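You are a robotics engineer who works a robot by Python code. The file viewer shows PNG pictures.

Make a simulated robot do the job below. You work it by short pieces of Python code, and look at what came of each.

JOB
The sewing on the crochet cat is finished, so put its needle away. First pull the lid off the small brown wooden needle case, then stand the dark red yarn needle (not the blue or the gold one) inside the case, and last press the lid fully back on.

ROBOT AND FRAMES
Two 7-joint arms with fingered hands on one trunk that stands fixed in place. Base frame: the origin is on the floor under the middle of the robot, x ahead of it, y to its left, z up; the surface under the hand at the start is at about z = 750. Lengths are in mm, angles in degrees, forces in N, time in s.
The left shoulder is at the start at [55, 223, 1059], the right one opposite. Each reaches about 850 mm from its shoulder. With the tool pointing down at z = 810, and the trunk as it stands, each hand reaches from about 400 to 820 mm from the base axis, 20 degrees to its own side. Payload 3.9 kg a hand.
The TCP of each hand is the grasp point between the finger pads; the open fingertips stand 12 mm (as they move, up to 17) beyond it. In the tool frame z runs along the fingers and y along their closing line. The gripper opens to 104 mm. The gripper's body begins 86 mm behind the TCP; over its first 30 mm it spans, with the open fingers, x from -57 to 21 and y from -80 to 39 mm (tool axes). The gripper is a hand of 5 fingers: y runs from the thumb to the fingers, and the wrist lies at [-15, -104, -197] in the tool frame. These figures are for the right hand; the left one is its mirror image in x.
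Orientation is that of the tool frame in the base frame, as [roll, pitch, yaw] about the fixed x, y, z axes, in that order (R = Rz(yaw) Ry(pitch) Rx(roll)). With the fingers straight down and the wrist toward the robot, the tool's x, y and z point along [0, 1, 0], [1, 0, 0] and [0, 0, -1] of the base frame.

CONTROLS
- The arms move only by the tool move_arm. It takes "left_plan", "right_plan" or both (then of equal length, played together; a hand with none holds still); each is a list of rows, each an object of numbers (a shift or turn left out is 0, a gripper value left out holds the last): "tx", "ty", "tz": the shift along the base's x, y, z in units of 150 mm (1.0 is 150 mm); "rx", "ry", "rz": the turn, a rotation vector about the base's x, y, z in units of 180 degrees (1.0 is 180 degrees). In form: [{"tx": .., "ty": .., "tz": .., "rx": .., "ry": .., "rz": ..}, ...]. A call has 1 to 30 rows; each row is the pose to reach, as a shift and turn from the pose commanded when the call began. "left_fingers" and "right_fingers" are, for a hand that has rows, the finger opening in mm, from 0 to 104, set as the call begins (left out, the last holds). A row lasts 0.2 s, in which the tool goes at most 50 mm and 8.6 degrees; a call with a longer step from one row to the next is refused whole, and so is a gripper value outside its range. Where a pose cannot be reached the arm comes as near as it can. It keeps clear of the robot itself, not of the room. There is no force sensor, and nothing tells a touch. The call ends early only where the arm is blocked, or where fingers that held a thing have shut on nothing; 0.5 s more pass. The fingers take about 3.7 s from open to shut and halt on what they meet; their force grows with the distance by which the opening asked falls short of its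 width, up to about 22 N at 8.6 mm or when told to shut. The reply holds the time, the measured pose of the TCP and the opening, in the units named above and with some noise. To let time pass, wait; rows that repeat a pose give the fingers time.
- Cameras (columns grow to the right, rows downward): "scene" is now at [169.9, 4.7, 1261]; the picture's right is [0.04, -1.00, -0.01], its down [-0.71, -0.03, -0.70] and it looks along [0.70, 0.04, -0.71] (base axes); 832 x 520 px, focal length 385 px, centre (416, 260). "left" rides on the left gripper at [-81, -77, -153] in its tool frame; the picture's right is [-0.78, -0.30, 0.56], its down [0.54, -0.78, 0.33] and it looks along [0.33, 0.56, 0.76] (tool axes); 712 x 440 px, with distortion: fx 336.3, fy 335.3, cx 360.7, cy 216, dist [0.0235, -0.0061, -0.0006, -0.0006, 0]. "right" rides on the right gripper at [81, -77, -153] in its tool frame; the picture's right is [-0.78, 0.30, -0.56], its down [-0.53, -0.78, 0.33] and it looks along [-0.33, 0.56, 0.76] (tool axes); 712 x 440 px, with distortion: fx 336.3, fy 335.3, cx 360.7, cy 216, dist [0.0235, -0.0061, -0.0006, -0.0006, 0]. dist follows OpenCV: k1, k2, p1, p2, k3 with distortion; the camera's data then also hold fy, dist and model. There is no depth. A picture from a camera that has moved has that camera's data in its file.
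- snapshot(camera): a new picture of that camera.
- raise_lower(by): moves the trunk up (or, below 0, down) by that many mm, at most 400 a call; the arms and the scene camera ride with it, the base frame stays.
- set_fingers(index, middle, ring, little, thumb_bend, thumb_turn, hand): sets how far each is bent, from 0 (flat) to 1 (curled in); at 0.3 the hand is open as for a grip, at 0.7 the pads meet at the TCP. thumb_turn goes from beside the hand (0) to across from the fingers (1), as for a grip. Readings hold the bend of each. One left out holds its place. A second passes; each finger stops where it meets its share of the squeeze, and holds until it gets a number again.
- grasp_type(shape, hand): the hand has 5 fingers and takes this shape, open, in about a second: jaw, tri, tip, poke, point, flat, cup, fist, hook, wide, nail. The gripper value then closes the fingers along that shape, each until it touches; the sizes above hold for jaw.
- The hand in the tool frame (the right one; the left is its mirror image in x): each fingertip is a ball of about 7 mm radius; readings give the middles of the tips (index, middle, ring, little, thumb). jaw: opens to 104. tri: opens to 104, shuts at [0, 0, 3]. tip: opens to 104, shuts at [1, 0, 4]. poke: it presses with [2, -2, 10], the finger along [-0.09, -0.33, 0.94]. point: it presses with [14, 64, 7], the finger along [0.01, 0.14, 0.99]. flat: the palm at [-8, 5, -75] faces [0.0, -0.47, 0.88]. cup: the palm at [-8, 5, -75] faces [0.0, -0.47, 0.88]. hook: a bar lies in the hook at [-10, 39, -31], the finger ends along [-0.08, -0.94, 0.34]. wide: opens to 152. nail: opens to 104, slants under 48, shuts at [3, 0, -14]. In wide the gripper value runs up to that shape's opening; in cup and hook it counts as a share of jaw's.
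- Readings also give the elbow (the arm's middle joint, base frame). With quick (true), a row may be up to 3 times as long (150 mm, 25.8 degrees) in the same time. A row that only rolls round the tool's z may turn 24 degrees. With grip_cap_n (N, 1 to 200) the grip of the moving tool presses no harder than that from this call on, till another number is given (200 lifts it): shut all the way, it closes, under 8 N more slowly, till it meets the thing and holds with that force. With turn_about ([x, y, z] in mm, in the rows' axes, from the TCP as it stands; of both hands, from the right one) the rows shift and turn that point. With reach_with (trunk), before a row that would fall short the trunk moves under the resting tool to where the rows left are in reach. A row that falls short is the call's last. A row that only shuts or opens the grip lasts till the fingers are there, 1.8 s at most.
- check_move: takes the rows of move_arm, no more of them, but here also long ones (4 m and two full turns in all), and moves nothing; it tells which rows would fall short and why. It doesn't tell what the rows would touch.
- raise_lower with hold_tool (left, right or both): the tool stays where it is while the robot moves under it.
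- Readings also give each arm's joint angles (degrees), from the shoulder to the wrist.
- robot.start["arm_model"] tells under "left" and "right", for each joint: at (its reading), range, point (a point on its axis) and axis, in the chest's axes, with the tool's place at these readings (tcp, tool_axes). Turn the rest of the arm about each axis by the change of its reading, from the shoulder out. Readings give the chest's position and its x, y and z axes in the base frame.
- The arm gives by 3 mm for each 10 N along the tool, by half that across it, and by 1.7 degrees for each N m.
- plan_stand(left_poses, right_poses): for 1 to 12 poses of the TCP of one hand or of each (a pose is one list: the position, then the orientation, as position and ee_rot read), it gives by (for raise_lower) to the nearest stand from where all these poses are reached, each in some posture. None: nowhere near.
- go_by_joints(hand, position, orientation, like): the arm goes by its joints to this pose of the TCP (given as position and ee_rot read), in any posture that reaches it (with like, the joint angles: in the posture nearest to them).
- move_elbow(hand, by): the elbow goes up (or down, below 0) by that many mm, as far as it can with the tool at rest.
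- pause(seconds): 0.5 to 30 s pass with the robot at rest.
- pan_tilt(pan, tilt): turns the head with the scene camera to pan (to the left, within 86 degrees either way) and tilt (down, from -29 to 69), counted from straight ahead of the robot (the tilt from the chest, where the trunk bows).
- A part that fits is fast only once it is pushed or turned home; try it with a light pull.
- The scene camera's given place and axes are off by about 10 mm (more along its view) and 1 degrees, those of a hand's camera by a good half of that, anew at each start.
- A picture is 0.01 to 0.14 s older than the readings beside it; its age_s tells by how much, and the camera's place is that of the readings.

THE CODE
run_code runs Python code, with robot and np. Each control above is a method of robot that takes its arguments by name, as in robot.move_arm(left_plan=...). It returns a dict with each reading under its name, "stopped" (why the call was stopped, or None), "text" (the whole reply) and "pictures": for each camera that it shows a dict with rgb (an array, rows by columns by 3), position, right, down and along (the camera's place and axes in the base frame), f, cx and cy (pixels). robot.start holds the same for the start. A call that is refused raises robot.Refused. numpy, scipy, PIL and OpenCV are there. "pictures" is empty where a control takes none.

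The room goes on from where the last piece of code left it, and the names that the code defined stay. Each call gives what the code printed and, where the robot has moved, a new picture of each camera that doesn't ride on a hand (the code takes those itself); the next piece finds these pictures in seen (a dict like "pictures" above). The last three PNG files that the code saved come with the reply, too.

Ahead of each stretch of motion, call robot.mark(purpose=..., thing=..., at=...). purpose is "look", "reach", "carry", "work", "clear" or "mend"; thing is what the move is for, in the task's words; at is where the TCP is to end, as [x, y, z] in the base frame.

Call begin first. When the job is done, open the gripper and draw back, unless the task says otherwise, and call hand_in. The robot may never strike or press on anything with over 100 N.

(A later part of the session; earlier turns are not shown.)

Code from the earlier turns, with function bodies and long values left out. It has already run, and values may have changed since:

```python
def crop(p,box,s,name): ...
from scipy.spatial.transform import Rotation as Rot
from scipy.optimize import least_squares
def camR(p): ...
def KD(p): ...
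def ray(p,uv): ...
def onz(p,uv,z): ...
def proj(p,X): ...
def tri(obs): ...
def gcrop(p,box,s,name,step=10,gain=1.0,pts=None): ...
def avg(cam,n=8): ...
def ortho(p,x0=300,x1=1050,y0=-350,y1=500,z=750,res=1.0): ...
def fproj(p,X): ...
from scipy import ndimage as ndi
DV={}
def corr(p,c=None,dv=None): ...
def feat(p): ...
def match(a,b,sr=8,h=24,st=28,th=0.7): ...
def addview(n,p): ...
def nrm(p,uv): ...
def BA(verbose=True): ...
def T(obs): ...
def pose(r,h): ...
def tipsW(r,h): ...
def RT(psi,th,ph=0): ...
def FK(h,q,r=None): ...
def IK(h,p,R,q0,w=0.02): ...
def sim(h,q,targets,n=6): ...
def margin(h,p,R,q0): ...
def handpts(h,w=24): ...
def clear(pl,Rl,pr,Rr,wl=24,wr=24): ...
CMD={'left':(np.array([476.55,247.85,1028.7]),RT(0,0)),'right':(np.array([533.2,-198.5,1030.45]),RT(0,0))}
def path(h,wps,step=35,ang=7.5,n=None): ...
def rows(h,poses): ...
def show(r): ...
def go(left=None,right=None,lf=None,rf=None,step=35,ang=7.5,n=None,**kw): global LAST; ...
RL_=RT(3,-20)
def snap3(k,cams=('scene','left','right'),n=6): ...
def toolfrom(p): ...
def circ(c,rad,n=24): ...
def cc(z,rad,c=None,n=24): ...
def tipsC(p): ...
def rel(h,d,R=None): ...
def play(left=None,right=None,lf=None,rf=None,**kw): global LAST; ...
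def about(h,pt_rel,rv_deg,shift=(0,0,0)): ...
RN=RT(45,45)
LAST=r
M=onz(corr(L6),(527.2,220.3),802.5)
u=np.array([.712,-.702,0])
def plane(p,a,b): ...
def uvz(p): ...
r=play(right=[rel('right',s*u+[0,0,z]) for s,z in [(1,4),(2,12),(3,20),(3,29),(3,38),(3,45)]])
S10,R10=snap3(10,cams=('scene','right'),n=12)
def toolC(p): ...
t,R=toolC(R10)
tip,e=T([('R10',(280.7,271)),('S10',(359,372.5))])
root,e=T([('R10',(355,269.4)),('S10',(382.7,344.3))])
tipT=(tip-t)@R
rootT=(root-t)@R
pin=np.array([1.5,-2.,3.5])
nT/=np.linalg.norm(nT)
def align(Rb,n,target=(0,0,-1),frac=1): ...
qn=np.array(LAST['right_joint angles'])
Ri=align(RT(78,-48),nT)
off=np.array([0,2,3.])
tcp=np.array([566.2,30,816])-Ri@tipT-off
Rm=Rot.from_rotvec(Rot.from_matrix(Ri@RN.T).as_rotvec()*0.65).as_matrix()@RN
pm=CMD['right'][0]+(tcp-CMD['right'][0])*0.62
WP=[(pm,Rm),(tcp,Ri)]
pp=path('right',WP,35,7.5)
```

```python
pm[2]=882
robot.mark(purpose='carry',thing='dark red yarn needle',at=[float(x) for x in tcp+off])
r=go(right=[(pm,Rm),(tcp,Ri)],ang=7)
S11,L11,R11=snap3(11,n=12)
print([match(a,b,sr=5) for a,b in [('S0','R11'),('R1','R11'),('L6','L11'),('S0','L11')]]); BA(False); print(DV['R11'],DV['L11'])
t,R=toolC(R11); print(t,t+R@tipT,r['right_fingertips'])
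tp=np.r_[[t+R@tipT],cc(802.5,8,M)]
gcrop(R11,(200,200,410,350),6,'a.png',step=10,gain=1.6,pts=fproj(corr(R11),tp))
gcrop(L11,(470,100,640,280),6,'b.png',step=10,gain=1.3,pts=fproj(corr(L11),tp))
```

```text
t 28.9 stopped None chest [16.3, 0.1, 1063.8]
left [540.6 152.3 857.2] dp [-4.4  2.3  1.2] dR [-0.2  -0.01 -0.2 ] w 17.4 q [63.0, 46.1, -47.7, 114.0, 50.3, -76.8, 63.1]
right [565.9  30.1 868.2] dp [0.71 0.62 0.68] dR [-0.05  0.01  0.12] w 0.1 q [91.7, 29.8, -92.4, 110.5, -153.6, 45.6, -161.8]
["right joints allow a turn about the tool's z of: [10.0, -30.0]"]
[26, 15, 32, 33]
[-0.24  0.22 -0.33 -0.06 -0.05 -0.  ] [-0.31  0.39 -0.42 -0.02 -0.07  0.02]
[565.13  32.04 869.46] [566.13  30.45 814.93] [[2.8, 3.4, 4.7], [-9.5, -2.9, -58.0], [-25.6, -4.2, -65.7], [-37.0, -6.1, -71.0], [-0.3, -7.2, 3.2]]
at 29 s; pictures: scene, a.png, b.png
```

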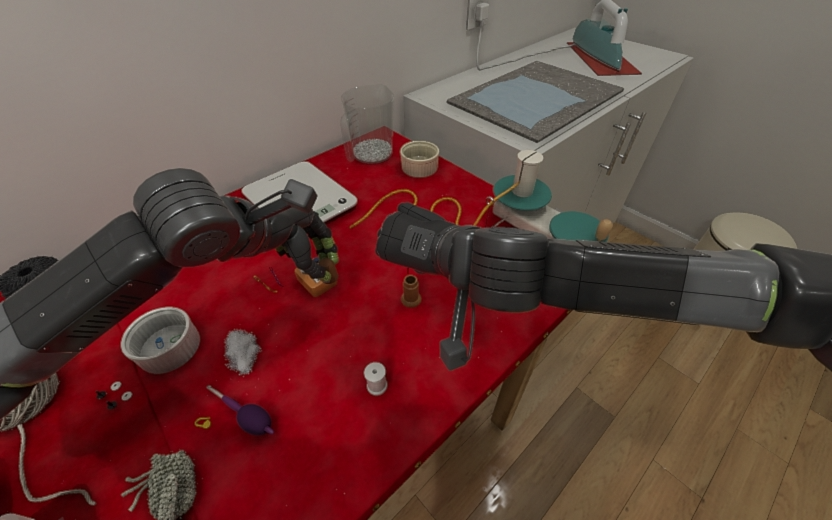

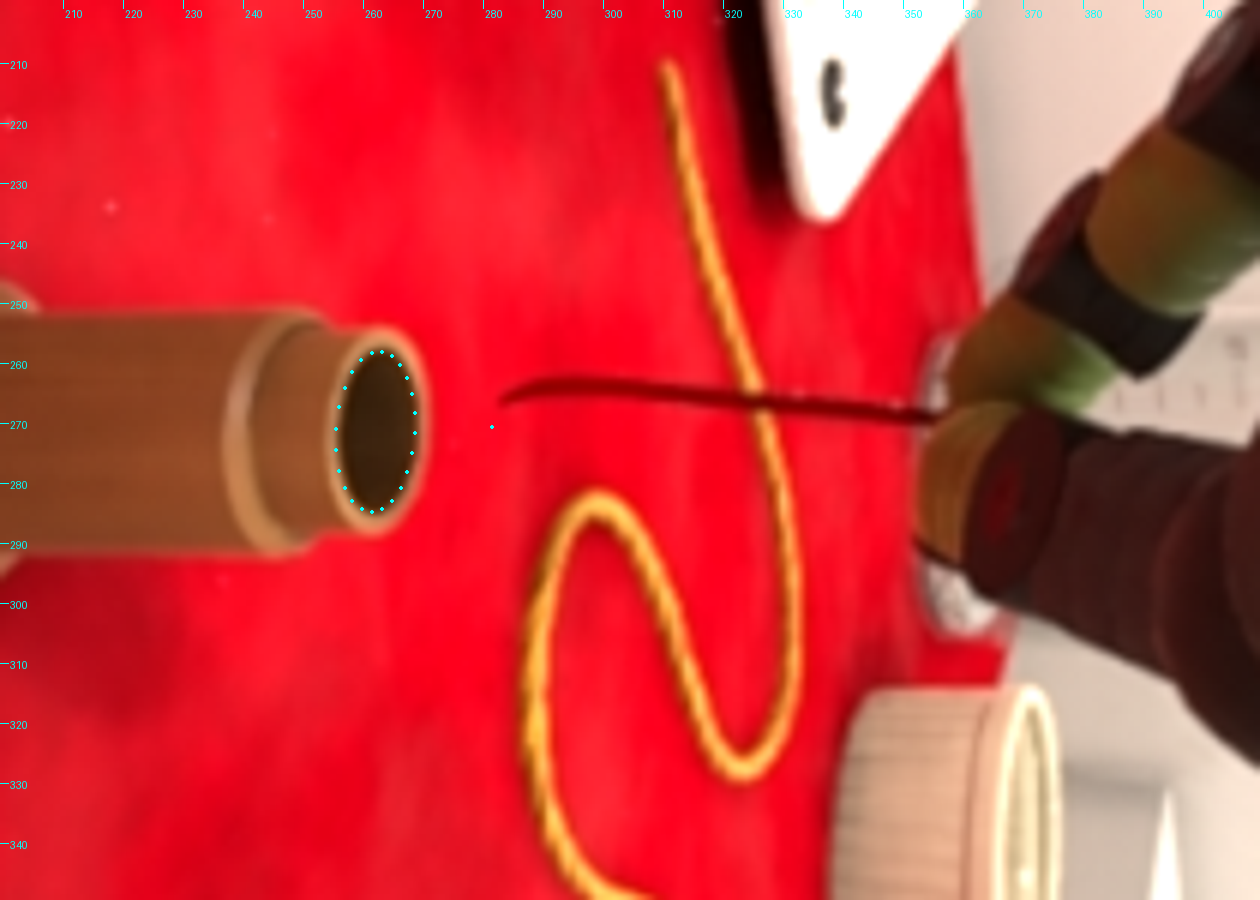

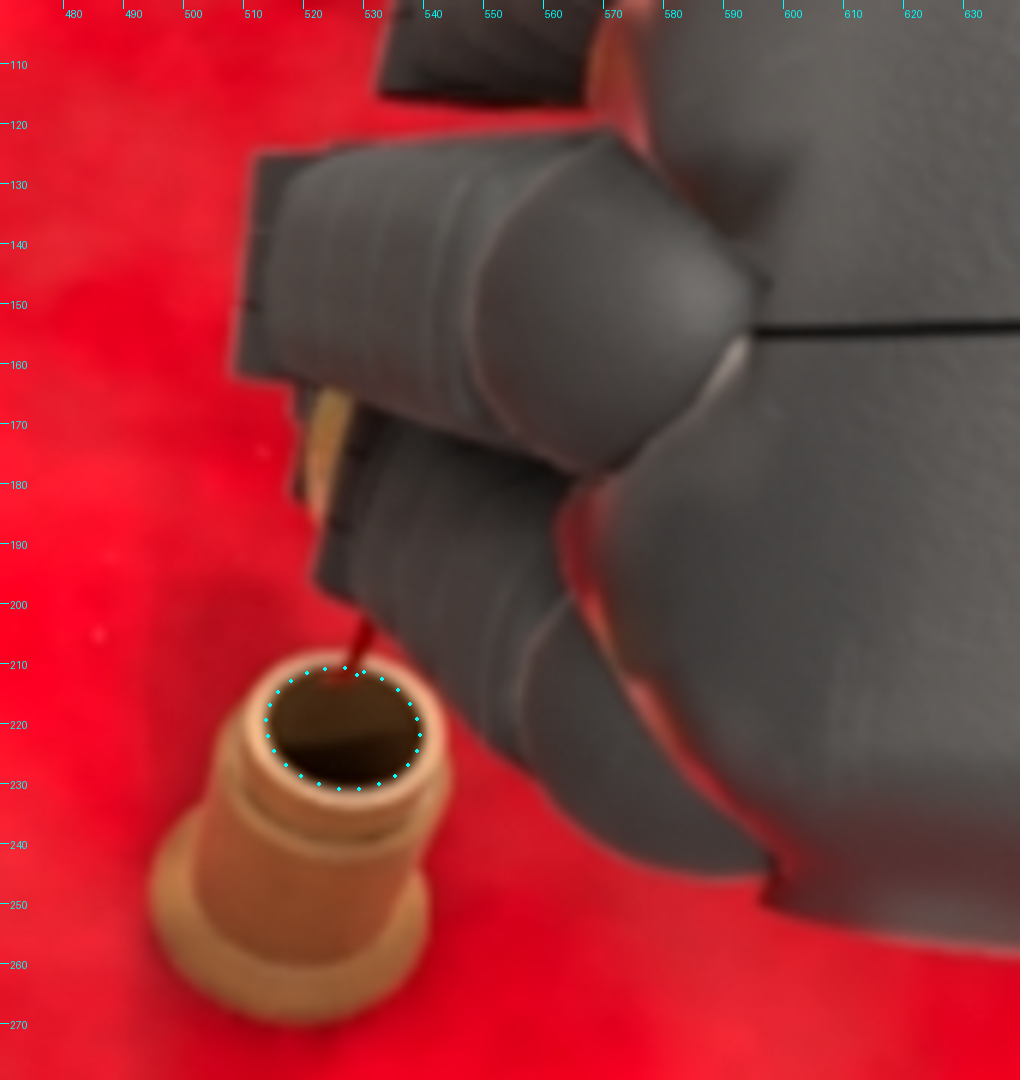

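```python
tip,e=T([('R11',(282.7,266.7)),('L11',(525,213.3))]); print(tip,e)
M,e=T([('R11',(262.3,271.3)),('L11',(526.8,220.8))]); print(M,e)
pl=[plane(R11,(300,263.6),(354,269)),plane(L11,(530.3,203.5),(528,211))]
sh=np.linalg.solve([pl[0][0],pl[1][0],[0,0,1]],[pl[0][1],pl[1][1],826]); print(sh)
mid=(tip+sh)/2; d=M-mid; d[2]=0; print(d)
assert np.linalg.norm(d)<6
robot.mark(purpose='carry',thing='dark red yarn needle into the case',at=[565,30,819])
r=play(right=[rel('right',d*f+[0,0,-z]) for f,z in [(.7,2),(1,6),(1,13),(1,21),(.9,30),(.75,39),(.6,46),(.5,50)]])
S12,L12,R12=snap3(12,n=8)
t,R=toolC(R12); print(t,r['right_fingertips'])
gcrop(R12,(220,200,410,330),6,'a.png',step=10,gain=1.8)
gcrop(L12,(470,130,640,300),6,'b.png',step=10,gain=1.3)
```

```text
[566.23  33.07 815.15] [np.float64(0.1), np.float64(0.1)]
[565.95  30.03 802.62] [np.float64(0.0), np.float64(0.0)]
[563.35  34.04 826.  ]
[ 1.16 -3.53  0.  ]
t 30.9 stopped None chest [16.3, 0.1, 1063.7]
left [540.6 152.4 856.9] dp [-4.4  2.4  0.9] dR [-0.2  -0.01 -0.2 ] w 17.4 q [62.9, 46.1, -47.7, 114.0, 50.3, -76.8, 63.1]
right [562.9  29.5 818.8] dp [-2.86  1.78  1.28] dR [-0.01  0.1   0.32] w 0.1 q [84.8, 29.7, -93.3, 108.3, -161.9, 43.2, -160.0]
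["right joints allow a turn about the tool's z of: [0.0, -40.0]"]
[564.22  29.82 820.83] [[2.8, 3.4, 4.7], [-9.5, -2.9, -58.0], [-25.6, -4.2, -65.7], [-37.0, -6.1, -71.0], [-0.3, -7.2, 3.2]]
at 31 s; pictures: scene, a.png, b.png
```

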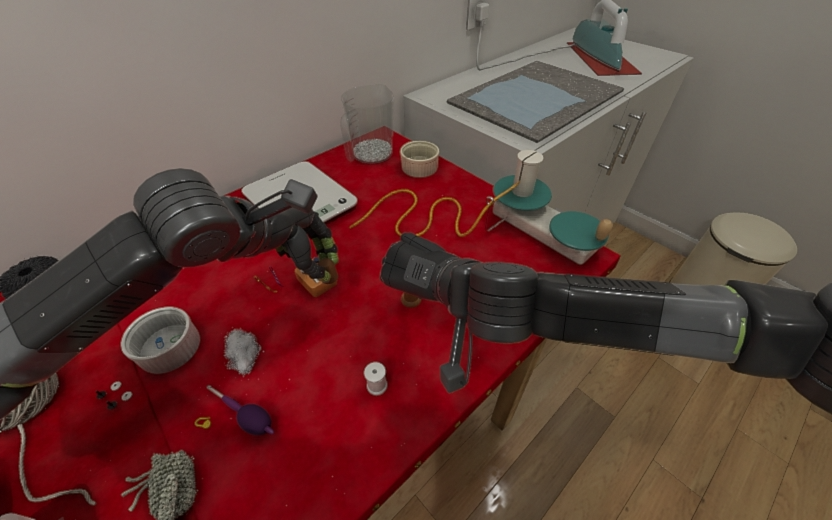

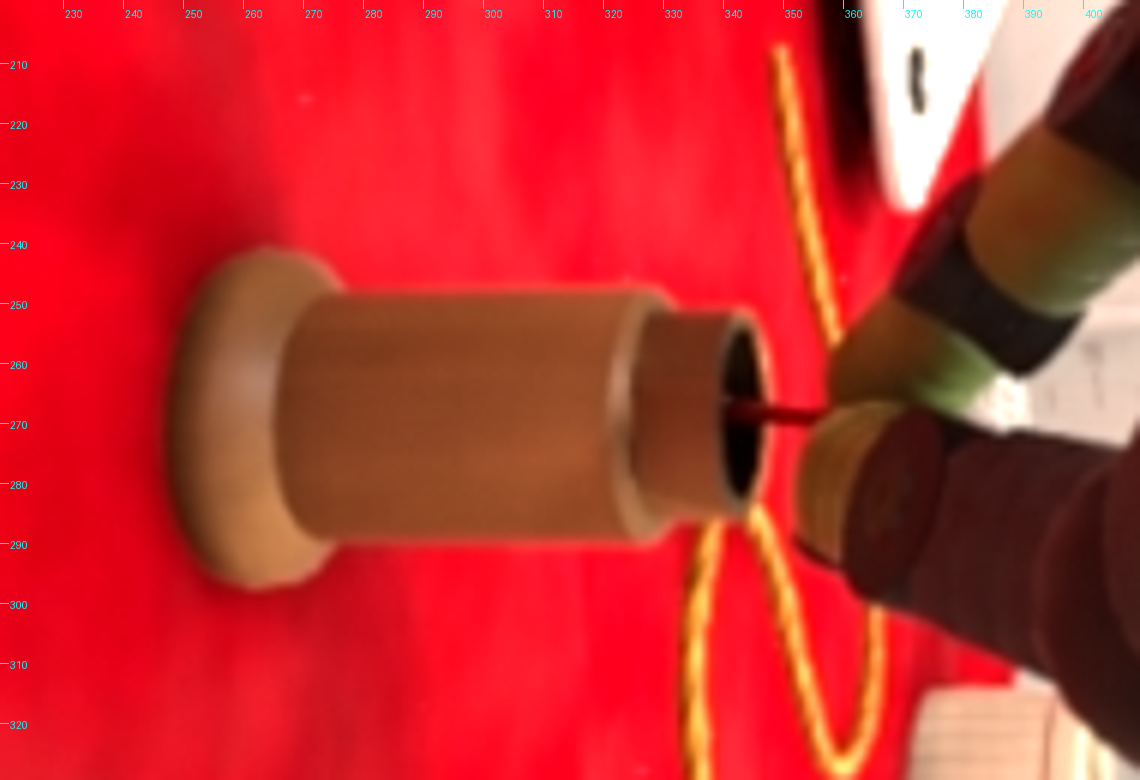

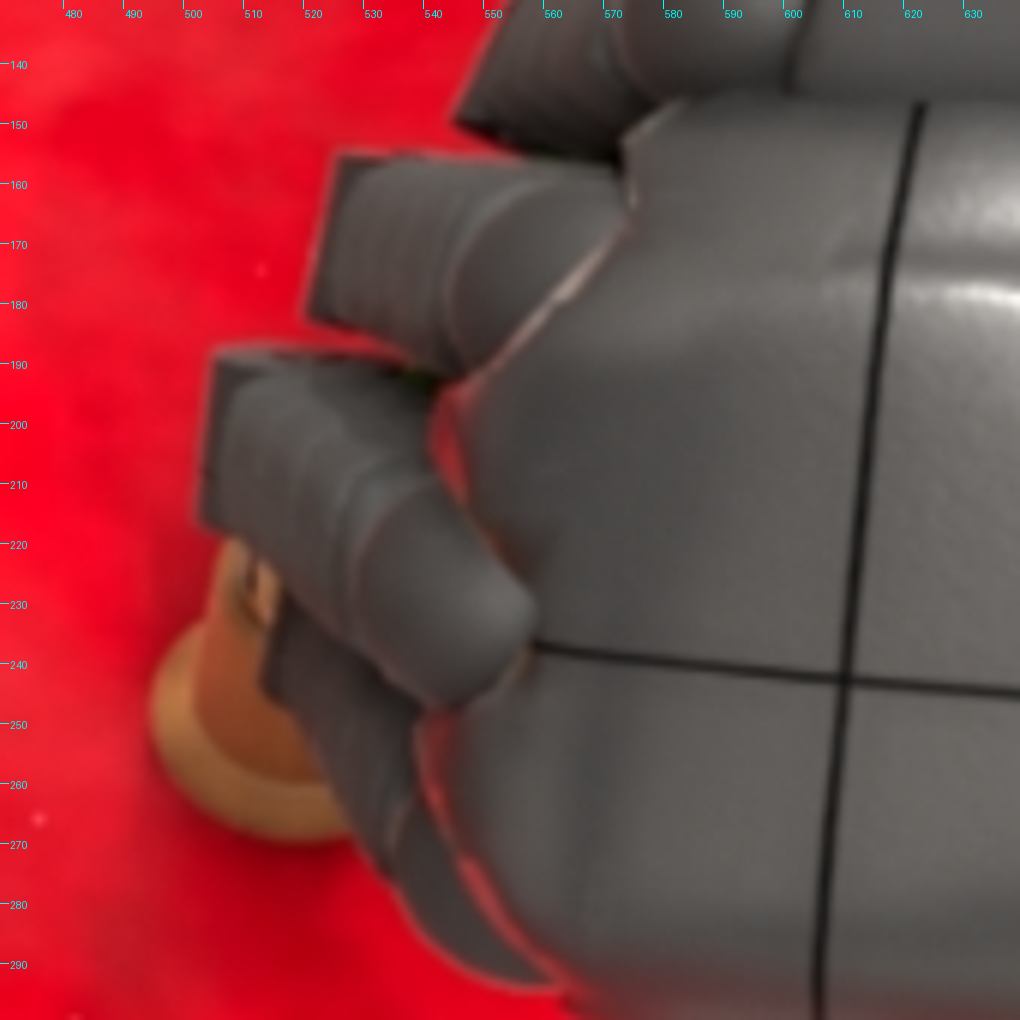

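```python
robot.mark(purpose='clear',thing='dark red yarn needle',at=[564,30,818.5])
r=play(right=[rel('right',(0.5,0,-2))]*4,rf=26)
R13,=snap3(13,cams=('right',),n=8)
print(r['right_fingertips'])
gcrop(R13,(220,200,410,330),6,'a.png',step=10,gain=1.8)
```

```text
t 32.2 stopped None chest [17.4, 0.1, 1064.5]
left [540.6 152.4 856.8] dp [-4.4  2.4  0.8] dR [-0.2  -0.01 -0.2 ] w 17.4 q [62.9, 46.1, -47.7, 114.0, 50.3, -76.8, 63.1]
right [565.9  29.6 817.3] dp [-0.36  1.88  1.78] dR [-0.08  0.13  0.15] w 23.9 q [84.6, 29.6, -93.3, 108.0, -162.0, 42.9, -160.1]
["right joints allow a turn about the tool's z of: [0.0, -40.0]"]
[[0.2, 20.0, 3.8], [-9.3, -3.5, -49.7], [-25.1, -6.3, -58.1], [-36.8, -7.7, -63.6], [-0.3, -20.5, 2.8]]
at 32 s; pictures: scene, a.png
```

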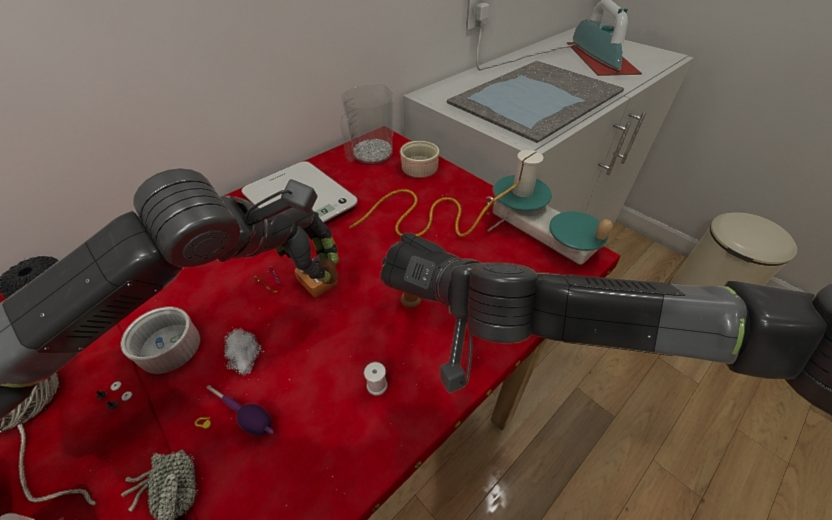

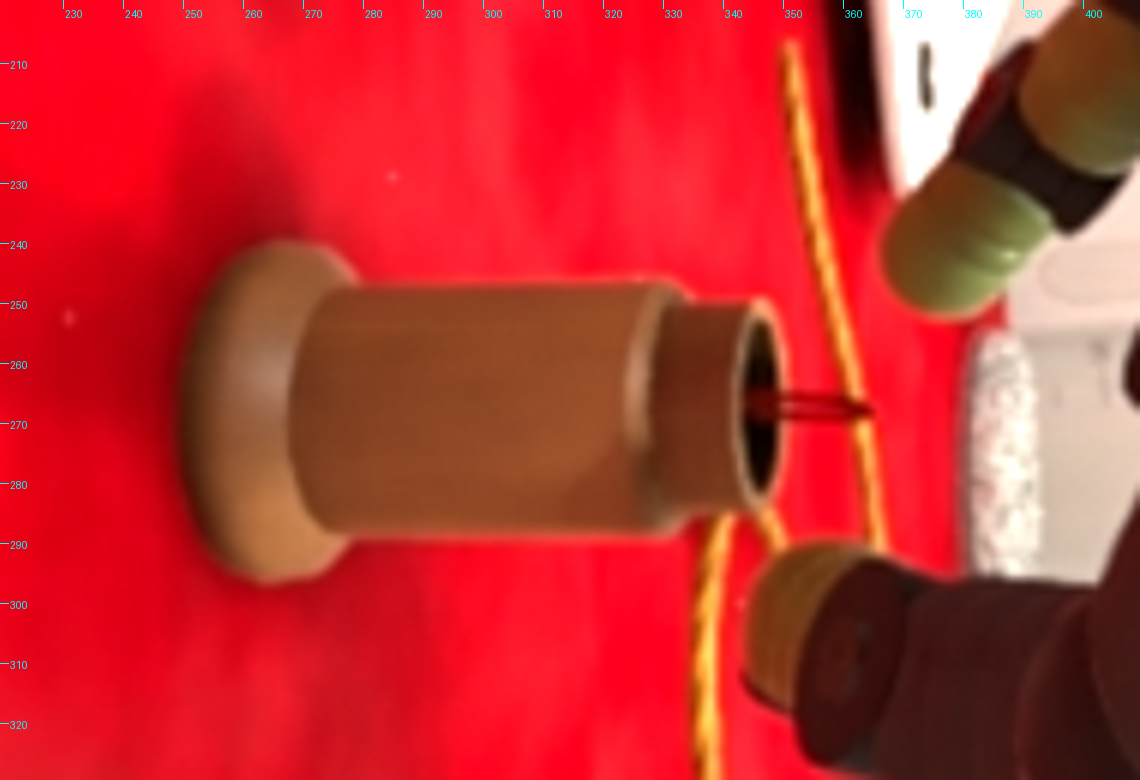

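```python
WR=[rel('right',(-4,0,28)),(np.array([545,-90,853.]),Ri)]
WL=[(np.array([568,30,858.]),RL_)]
pr_=path('right',WR,25,7,9); pl_=[CMD['left']]*2+path('left',WL,25,7,7)
print([clear(a[0],a[1],b[0],b[1],17,26)[0] for a,b in zip(pl_,pr_)])
ck=robot.check_move(right_plan=rows('right',pr_),left_plan=rows('left',pl_))['text']; print(ck)
if ck.startswith('every row') and min(clear(a[0],a[1],b[0],b[1],17,26)[0] for a,b in zip(pl_,pr_))>25:
    robot.mark(purpose='carry',thing='lid of the needle case (right hand draws back)',at=[565,31,858])
    r=play(left=pl_,right=pr_)
    S14,L14,R14=snap3(14,n=12)
    print([match(a,b,sr=5) for a,b in [('S0','R14'),('R1','R14'),('R11','R14'),('L2','L14'),('S0','L14'),('S0','S14')]]); BA(False); print(DV['R14'],DV['L14'])
    tp=np.r_[cc(802.5,8,M)]
    c=fproj(corr(R14),M+[0,0,15])[0].astype(int)
    gcrop(R14,(c[0]-85,c[1]-55,c[0]+95,c[1]+55),7,'a.png',step=10,gain=1.8,pts=fproj(corr(R14),tp))
    gcrop(L14,(305,235,445,375),7,'b.png',step=10,gain=1.5,pts=fproj(corr(L14),tp))
    gcrop(S14,(380,230,445,315),11,'c.png',step=10,gain=2,pts=fproj(corr(S14),tp))
```

```text
[np.float64(62.5), np.float64(66.2), np.float64(74.5), np.float64(74.1), np.float64(73.9), np.float64(73.7), np.float64(72.7), np.float64(71.0), np.float64(70.4)]
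every row is in reach
left fingertips at the last pose, as now bent (base frame): [[578.0, 23.0, 859.0], [578.0, 39.0, 853.0], [559.0, 77.0, 912.0], [556.0, 90.0, 913.0], [547.0, 30.0, 856.0]]
right fingertips at the last pose, as now bent (base frame): [[551.0, -70.0, 856.0], [514.0, -96.0, 896.0], [519.0, -103.0, 911.0], [523.0, -108.0, 924.0], [542.0, -110.0, 848.0]]
t 35.1 stopped None chest [16.7, 0.5, 1064.4]
left [566.2  29.2 858. ] dp [-1.8 -0.8  0. ] dR [-0.1  -0.01 -0.2 ] w 17.4 q [69.7, 26.0, -55.7, 104.5, 40.0, -82.9, 70.8]
right [543.1 -90.2 855. ] dp [-1.9 -0.2  2. ] dR [0.1  0.17 0.18] w 25.5 q [91.2, 51.7, -95.3, 120.9, -152.6, 34.5, -167.0]
["left joints allow a turn about the tool's z of: [200.0, -130.0]", "right joints allow a turn about the tool's z of: [10.0, -30.0]"]
[55, 7, 15, 30, 31, 98]
[ 0.1   0.12  0.13 -0.04  0.04 -0.02] [ 0.54 -0.33 -0.03  0.05  0.1  -0.03]
at 35 s; pictures: scene, a.png, b.png, c.png
```

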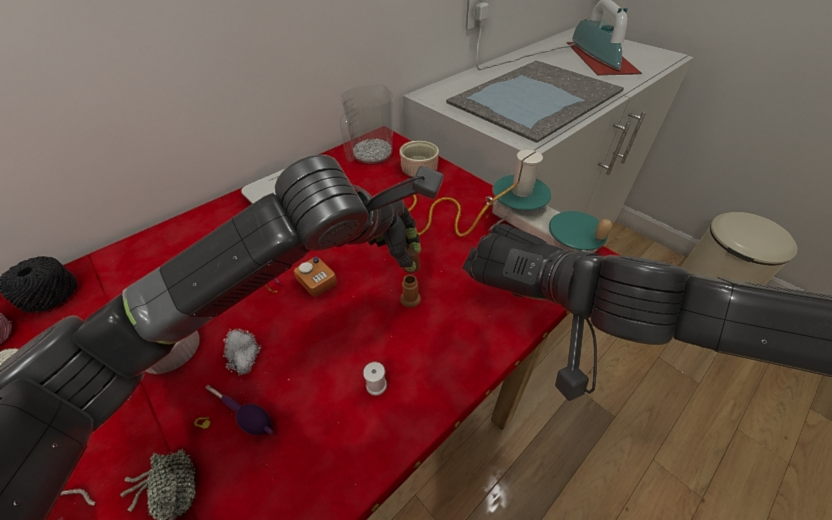

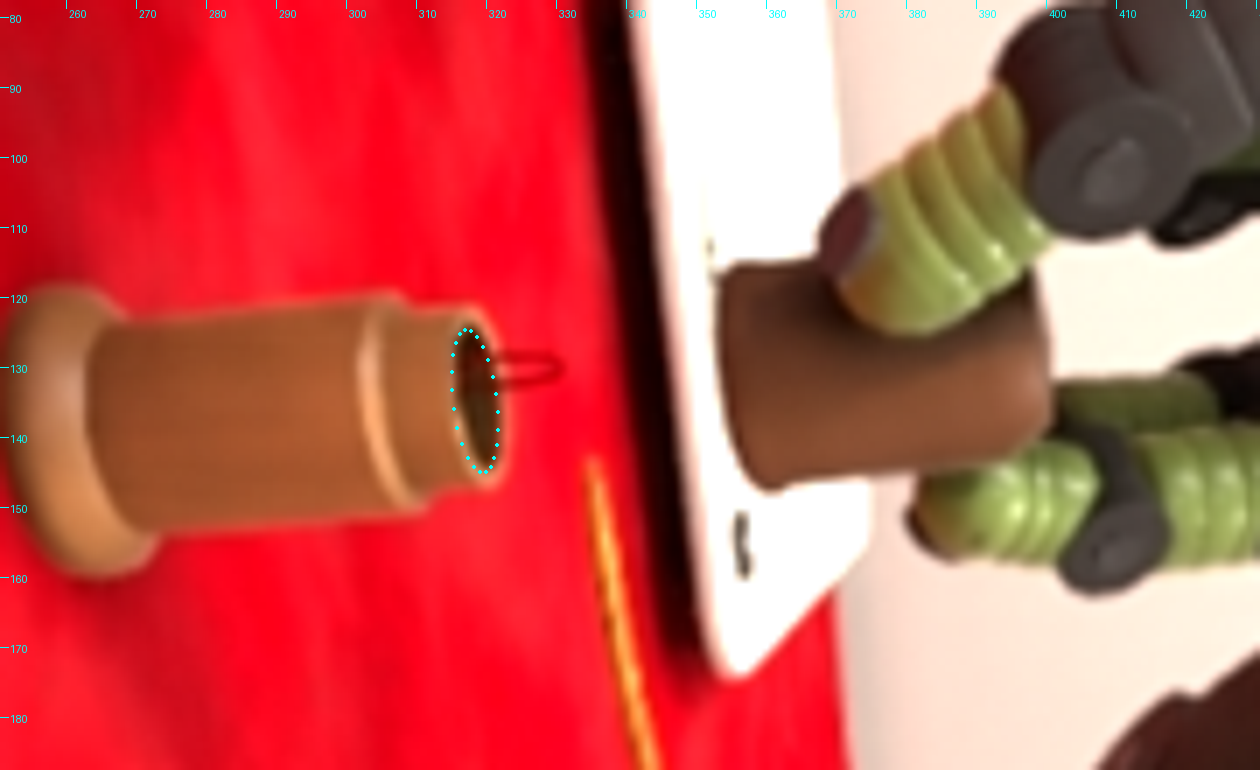

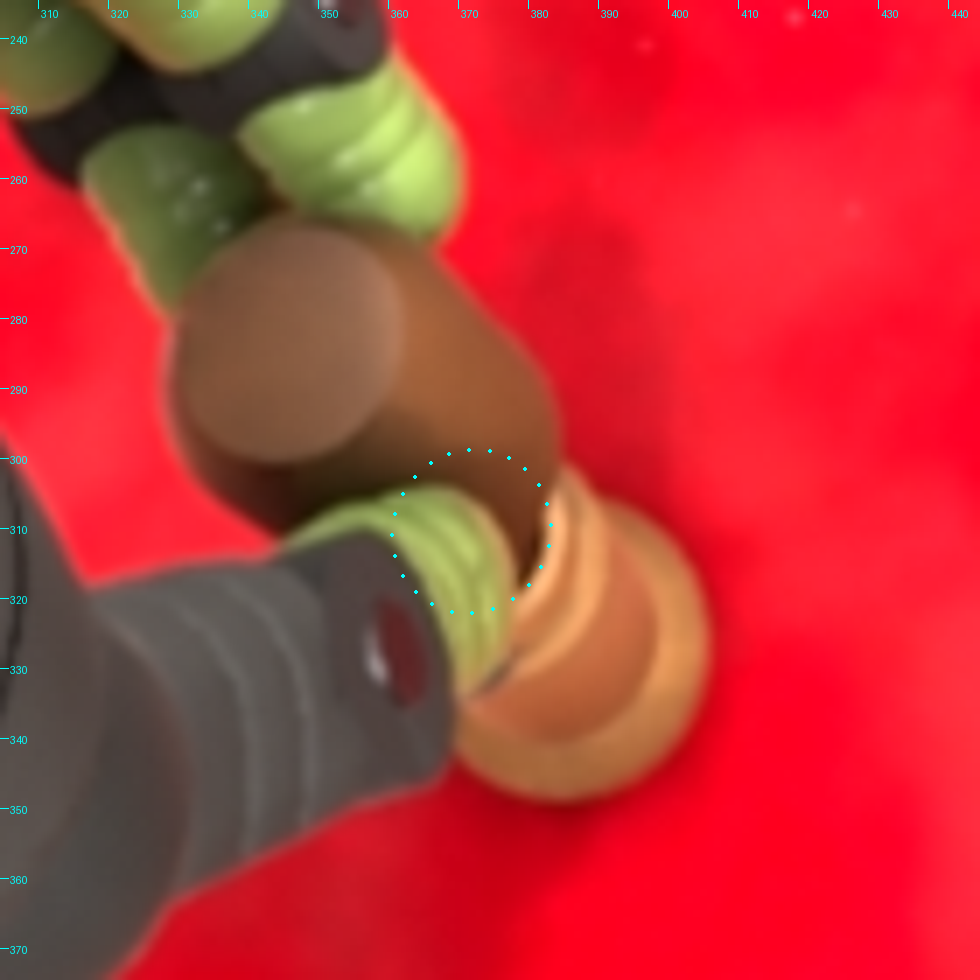

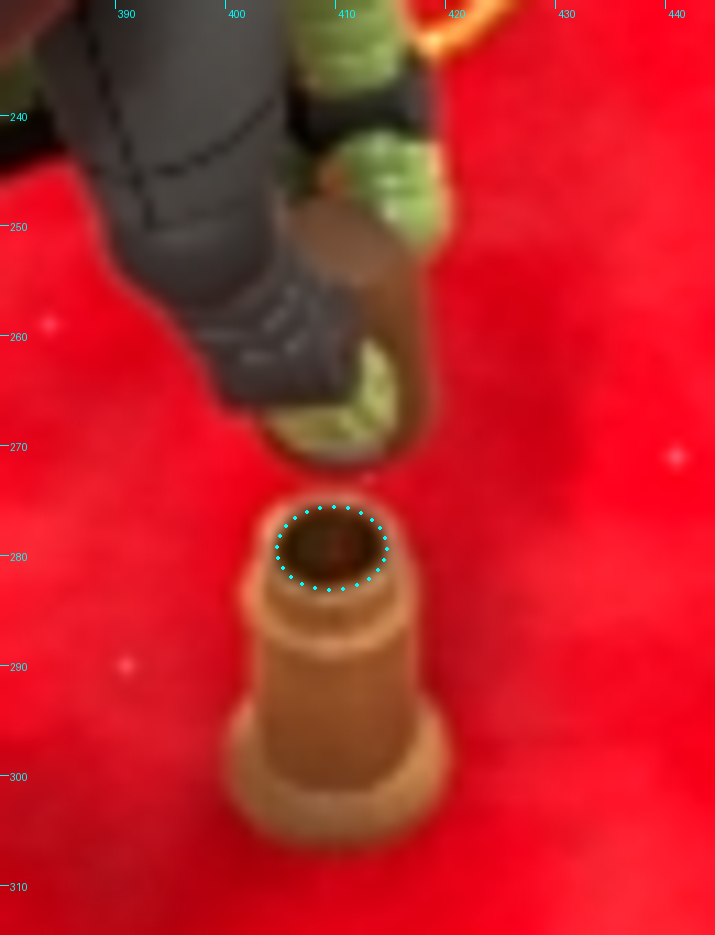

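```python
from scipy.spatial import ConvexHull
def axis_of(x): a=np.array([x[3],x[4],1.]); return a/np.linalg.norm(a)
def ring(c,a,rad,n=72):
    e1=np.cross(a,[0,1,0]);e1/=np.linalg.norm(e1);e2=np.cross(a,e1);t=np.linspace(0,2*np.pi,n,endpoint=False)
    return c+rad*(np.outer(np.cos(t),e1)+np.outer(np.sin(t),e2))
def lidpts(x,part='hull'):
    a=axis_of(x);c=np.array(x[:3])
    if part=='top': return ring(c+35*a,a,9)
    return np.r_[ring(c,a,12),ring(c+31.5*a,a,12),ring(c+35*a,a,9)]
def casepts(x,part):
    a=np.array([0,0,1.]);c=np.array(x[:3])
    if part=='in': return ring(c,a,8)
    if part=='neck': return np.r_[ring(c,a,10),ring(c-9.5*a,a,10)]
    if part=='body': return np.r_[ring(c-10.5*a,a,12.2),ring(c-44*a,a,12.2)]
    if part=='foot': return np.r_[ring(c-49*a,a,17.3),ring(c-52.5*a,a,17.3)]
def sdist(q,P3,pts):
    uv=fproj(q,P3);H=ConvexHull(uv);D=np.array(pts)@H.equations[:,:2].T+H.equations[:,2];k=D.argmax(1)
    return D.max(1),H.equations[k,:2]
def refine(p,pts,nr,w=1.8):
    out=[];s=np.arange(-w-1,w+1.01,.1)
    for a,n_ in zip(pts,nr):
        t=np.array([-n_[1],n_[0]]);g=0
        xy=a+s[:,None,None]*n_+np.array([-1,0,1])[None,:,None]*t
        pr=np.stack([ndi.map_coordinates(p['rgb'][...,c],[xy[...,1],xy[...,0]],order=1).mean(1) for c in range(3)],1)
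        g=np.linalg.norm(ndi.gaussian_filter1d(pr,5,axis=0,order=1)*[.5,1,.5],axis=1); g[abs(s)>w]=0
        out.append(a+s[g.argmax()]*n_)
    return np.array(out)
def px(pts,x0,y0,s): return np.array(pts,float)/s+[x0-.5,y0-.5]
def fit(obs,fn,x0):
    x=np.array(x0,float)
    for it in range(2):
        f=lambda x: np.concatenate([sdist(corr(p),fn(x,part),pts)[0] for p,part,pts in obs])
        s=least_squares(f,x,loss='soft_l1',f_scale=.5,x_scale=[1,1,1,.03,.03][:len(x)],diff_step=None);x=s.x
        if it==0: print('manual',x); obs=[(p,part,refine(p,pts,sdist(corr(p),fn(x,part),pts)[1])) for p,part,pts in obs]
    print('fit',x,'res',s.fun.round(1)); return x
lobs=[(R14,'hull',px([(740,262),(780,259),(810,257),(718,290),(716,340),(722,400),(738,455),(762,487),(800,486),(850,478),(900,472),(1050,350),(1038,290)],251,78,7)),
(L14,'hull',px([(450,272),(480,305),(520,345),(550,390),(562,435),(555,490),(540,540),(170,430),(200,480),(250,525)],305,235,7)),
(L14,'top',px([(400,320),(385,395),(335,448),(275,463),(215,440),(180,390),(375,262)],305,235,7)),
(S14,'hull',px([(428,330),(433,390),(400,452),(345,472),(290,452)],380,230,11))]
XL=fit(lobs,lidpts,[565,28,831,0,0]); print(np.degrees(XL[3:]))
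cobs=[(R14,'body',px([(160,316),(250,304),(340,295),(190,531),(280,522),(370,514)],251,78,7)),
(R14,'neck',px([(440,307),(455,491),(503,440),(490,335)],251,78,7)),
(L14,'foot',px([(640,510),(690,565),(710,640),(690,725),(630,783),(560,802),(490,780)],305,235,7)),
(S14,'in',px([(277,548),(388,548),(333,507),(333,589)],380,230,11)),
(S14,'foot',px([(224,755),(450,755),(337,848)],380,230,11))]
XC=fit(cobs,casepts,M)
print([match(a,b,sr=5) for a,b in [('S0','R13'),('R11','R13')]]);BA(False)
print('needle top',T([('R13',(365,267.8)),('R14',(331,130.2))]),'mouth',T([('R13',(346.2,267.2)),('R14',(318.8,134.7))]))
tp=np.r_[lidpts(XL)[::3],casepts(XC,'neck')[::3]]
gcrop(R14,(291,98,421,168),9,'a.png',step=10,gain=1.2,pts=fproj(corr(R14),tp))
gcrop(L14,(315,255,415,355),9,'b.png',step=10,gain=1.3,pts=fproj(corr(L14),tp))
print(toolC(L14)[0])
```

```text
manual [563.12  26.94 834.43  -0.01   0.07]
fit [563.46  26.84 834.23  -0.02   0.08] res [ 1.3  0.5  0.6 -0.3  0.   0.1 -0.2  0.3 -0.   0.1  0.5 -1.1 -1.8  0.9  0.3  0.4  0.  -0.4 -1.   1.5  0.6  0.3  1.   0.3  0.3  0.  -0.1 -0.3  1.6  0.1  0.7
  0.9 -2.6 -1.7 -1.5]
[-0.94  4.41]
manual [566.06  30.8  802.6 ]
fit [566.4   30.99 801.71] res [ 0.5  0.8  0.9  1.   1.   0.9  0.9  0.6 -0.  -0.2 -0.3  0.1 -0.4 -0.1 -0.   0.   0.4 -0.7  0.2 -0.  -0.4 -0.5  0.3 -1.6]
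[35, 31]
needle top (array([559.08,  27.64, 815.3 ]), [np.float64(0.0), np.float64(0.0)]) mouth (array([565.94,  30.18, 802.74]), [np.float64(0.0), np.float64(0.0)])
[565.87  28.91 858.14]
at 35 s; pictures: a.png, b.png
```

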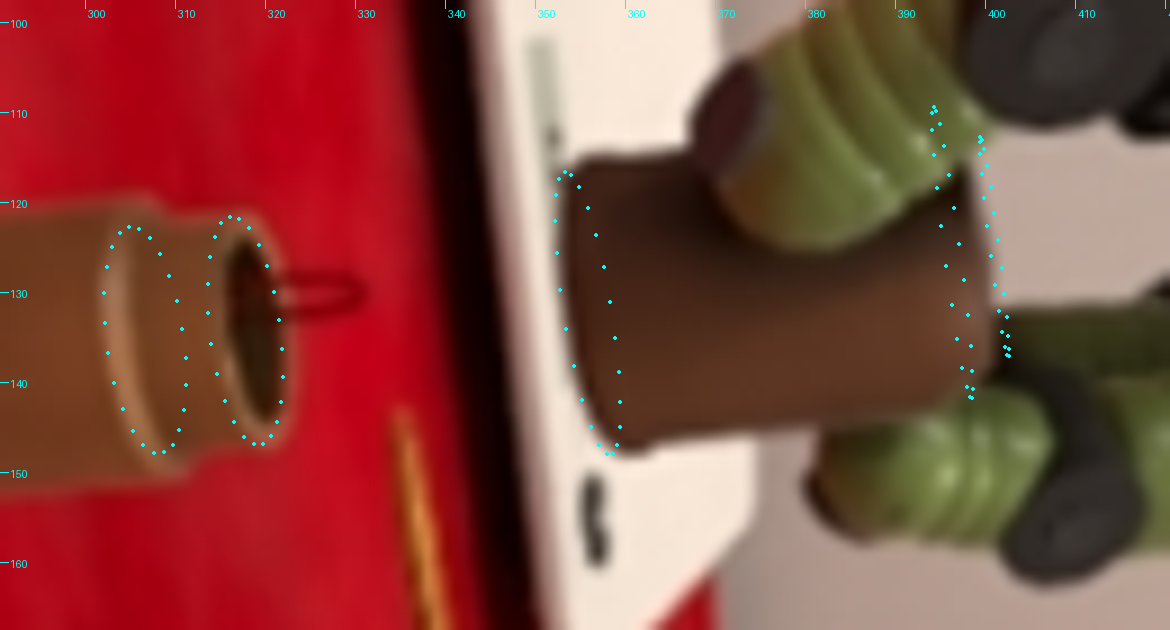

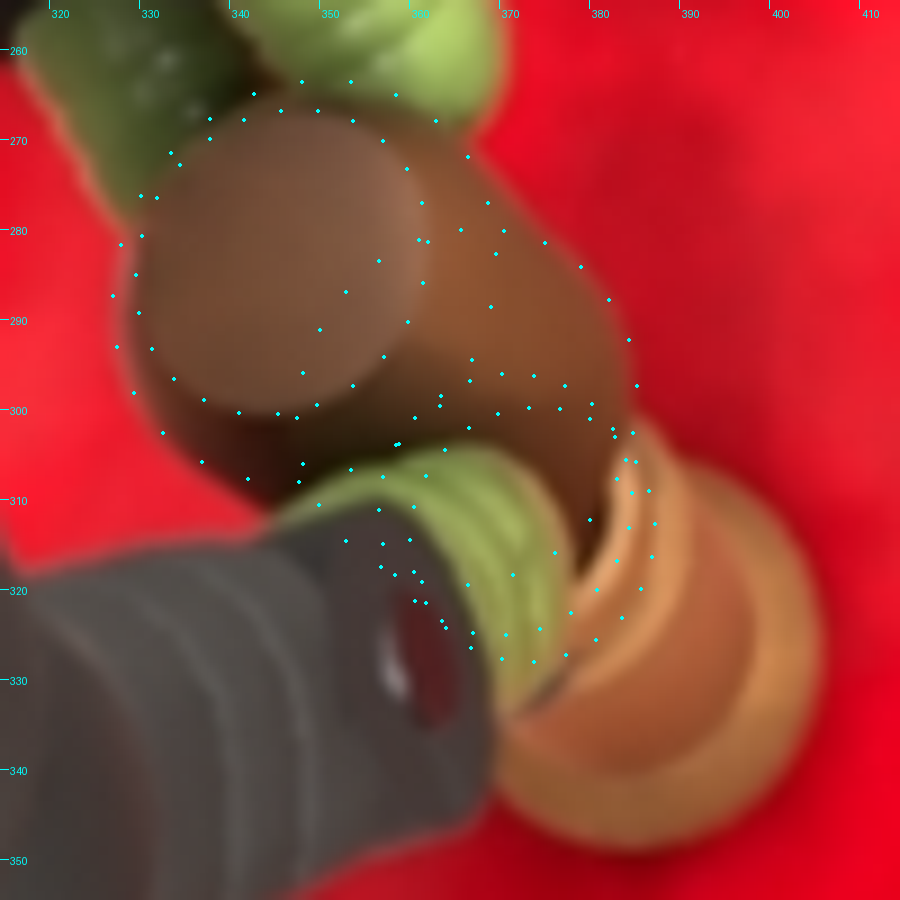

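```python
def lidpts2(x,part='hull'):
    a=axis_of(x);c=np.array(x[:3]); rr,Ln=(x[5],x[6]) if len(x)>5 else LSH
    if part=='top': return ring(c+Ln*a,a,9.1)
    return np.r_[ring(c,a,rr-.4),ring(c+.6*a,a,rr),ring(c+(Ln-4)*a,a,rr),ring(c+Ln*a,a,9.1)]
def fit(obs,fn,x0):
    x=np.array(x0,float);xs=[]
    for it in range(2):
        f=lambda x: np.concatenate([sdist(corr(p),fn(x,part),pts)[0] for p,part,pts in obs])
        s=least_squares(f,x,loss='soft_l1',f_scale=.5,x_scale=[1,1,1,.03,.03,1,1][:len(x)]);x=s.x;xs.append(x)
        print(['manual','refined'][it],x,np.degrees(x[3:5]),'res',s.fun.round(1))
        if it==0: obs=[(p,part,refine(p,pts,sdist(corr(p),fn(x,part),pts)[1],w=1.0)) for p,part,pts in obs]
    return np.mean(xs,0)
XL=fit(lobs,lidpts2,[563.4,27,834,0,0.07,12.4,34]); LSH=XL[5:7]
tp=np.r_[lidpts2(XL)[::3],cc(802.6,10.3,M),cc(793.3,12.4,M),cc(753,17.3,M)]
gcrop(R14,(241,98,421,168),7,'a.png',step=10,gain=1.2,pts=fproj(corr(R14),tp))
gcrop(L14,(315,255,415,355),9,'b.png',step=10,gain=1.3,pts=fproj(corr(L14),tp))
gcrop(S14,(380,230,445,315),11,'c.png',step=10,gain=2,pts=fproj(corr(S14),tp))
```

```text
manual [563.13  27.06 834.43   0.01   0.08  12.17  33.65] [0.31 4.59] res [ 0.4 -0.1 -0.5 -0.2  0.2  0.5 -0.1 -0.6  0.  -0.1  0.1  0.4 -0.3  0.2  0.1  0.2 -0.1 -0.1 -0.3  0.9 -0.2 -0.2  1.  -0.4 -0.   0.2 -0.1 -0.4 -0.  -0.6  0.3
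  0.1 -0.5 -0.4 -0.9]
refined [563.66  27.34 834.19  -0.01   0.07  12.44  33.86] [-0.53  3.96] res [ 0.4 -0.3 -0.2 -0.1  0.2  0.3 -0.  -0.2 -0.4 -0.3  0.   0.3 -0.5  0.3 -0.1  0.2  0.  -0.  -0.5  2.   0.2 -0.3  0.3  0.   0.2  0.  -0.1 -0.3  1.  -0.1  0.6
  0.9 -1.5 -1.5 -1.7]
at 35 s; pictures: a.png, b.png, c.png
```

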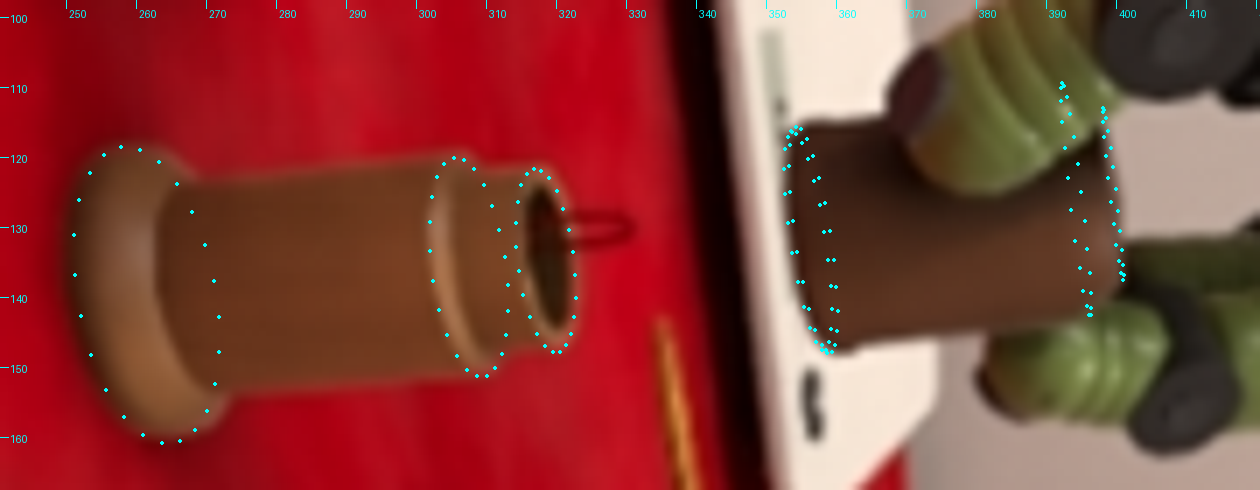

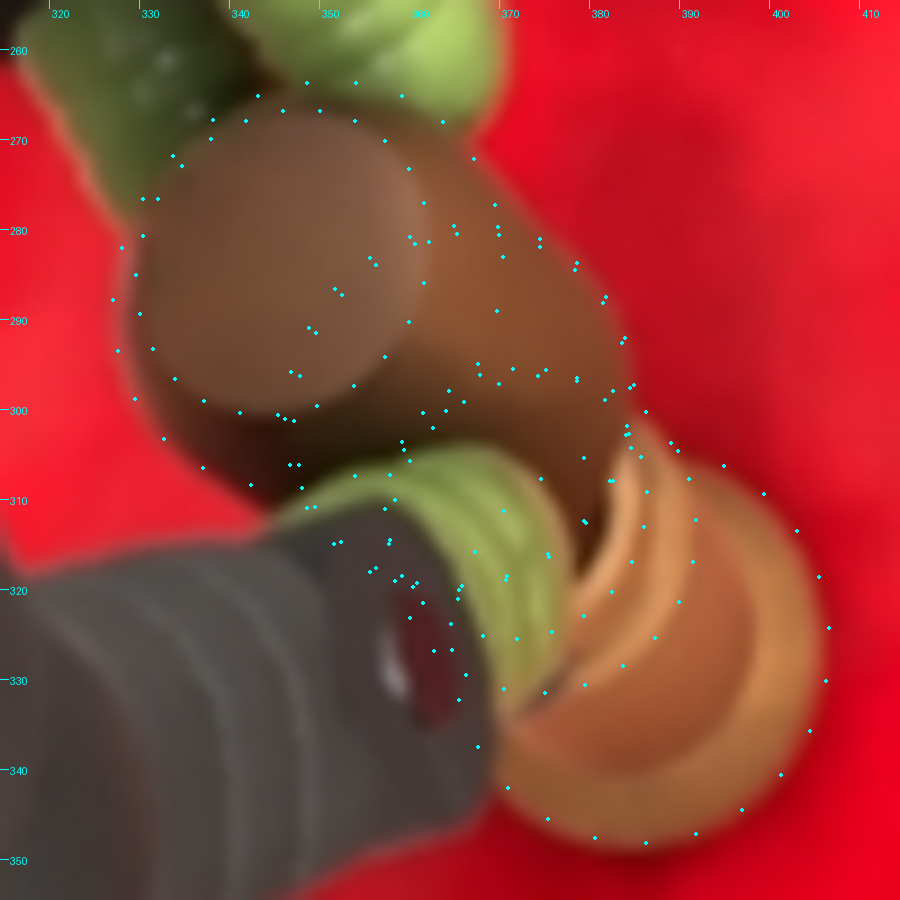

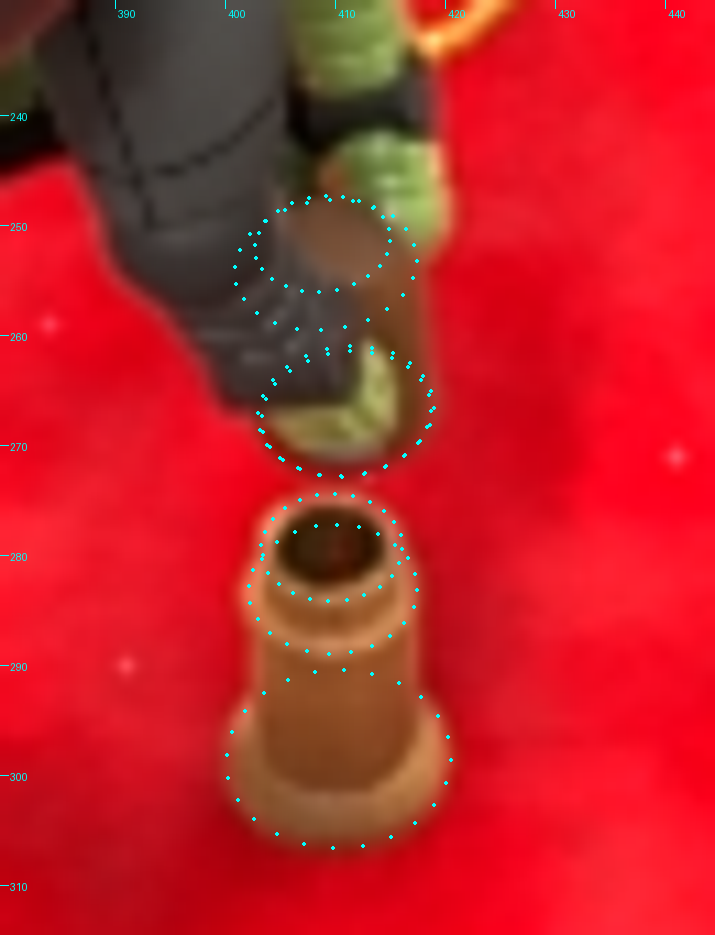

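```python
robot.mark(purpose='carry',thing='lid onto the needle case',at=[568.4,30.2,830])
pt=XL[:3]-toolC(L14)[0]
tg=[((563.4,28,830),2.2),((563.5,28.8,823),4),((563.6,29,817),4),((563.8,29,812),4),((565.3,29.8,808.5),4),((566,30.2,806.5),4)]
r=play(left=[about('left',pt,[a,0,0],np.array(p)-XL[:3]) for p,a in tg])
S15,L15,R15=snap3(15,n=12)
print([match(a,b,sr=5) for a,b in [('R14','R15'),('L14','L15'),('S0','L15'),('S0','S15')]]); BA(False); print(DV['R15'],DV['L15'])
t0,R0_=toolC(L14); t1,R1_=toolC(L15)
c=t1+R1_@R0_.T@(XL[:3]-t0); a=R1_@R0_.T@axis_of(XL); XP=np.r_[c,a[0]/a[2],a[1]/a[2]]; print(t1,XP,np.degrees(XP[3:]))
tp=np.r_[lidpts2(XP)[::4],cc(802.6,10.3,M),cc(793.3,12.4,M),cc(753,17.3,M)]
gcrop(R15,(281,98,391,168),11,'a.png',step=10,gain=1.3,pts=fproj(corr(R15),tp))
gcrop(L15,(315,255,415,355),9,'b.png',step=10,gain=1.3,pts=fproj(corr(L15),tp))
gcrop(S15,(380,240,445,315),13,'c.png',step=10,gain=2,pts=fproj(corr(S15),tp))
```

```text
t 36.7 stopped None chest [16.7, 0.5, 1064.4]
left [569.2  33.7 831.9] dp [-1.4   2.37  1.65] dR [-0.01  0.21 -0.19] w 17.4 q [68.9, 25.3, -58.3, 102.8, 37.0, -83.0, 69.6]
right [543.1 -90.  855. ] dp [-1.9  0.   2. ] dR [0.1  0.17 0.18] w 25.5 q [91.2, 51.7, -95.3, 120.9, -152.6, 34.5, -167.0]
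["left joints allow a turn about the tool's z of: [170.0, -130.0]"]
[61, 45, 28, 109]
[ 0.12  0.06 -0.02 -0.03  0.02 -0.01] [-0.29 -0.69  0.74  0.03  0.04 -0.02]
[568.01  32.98 831.76] [565.78  32.99 807.82  -0.     0.  ] [-0.09  0.18]
at 37 s; pictures: scene, a.png, b.png, c.png
```

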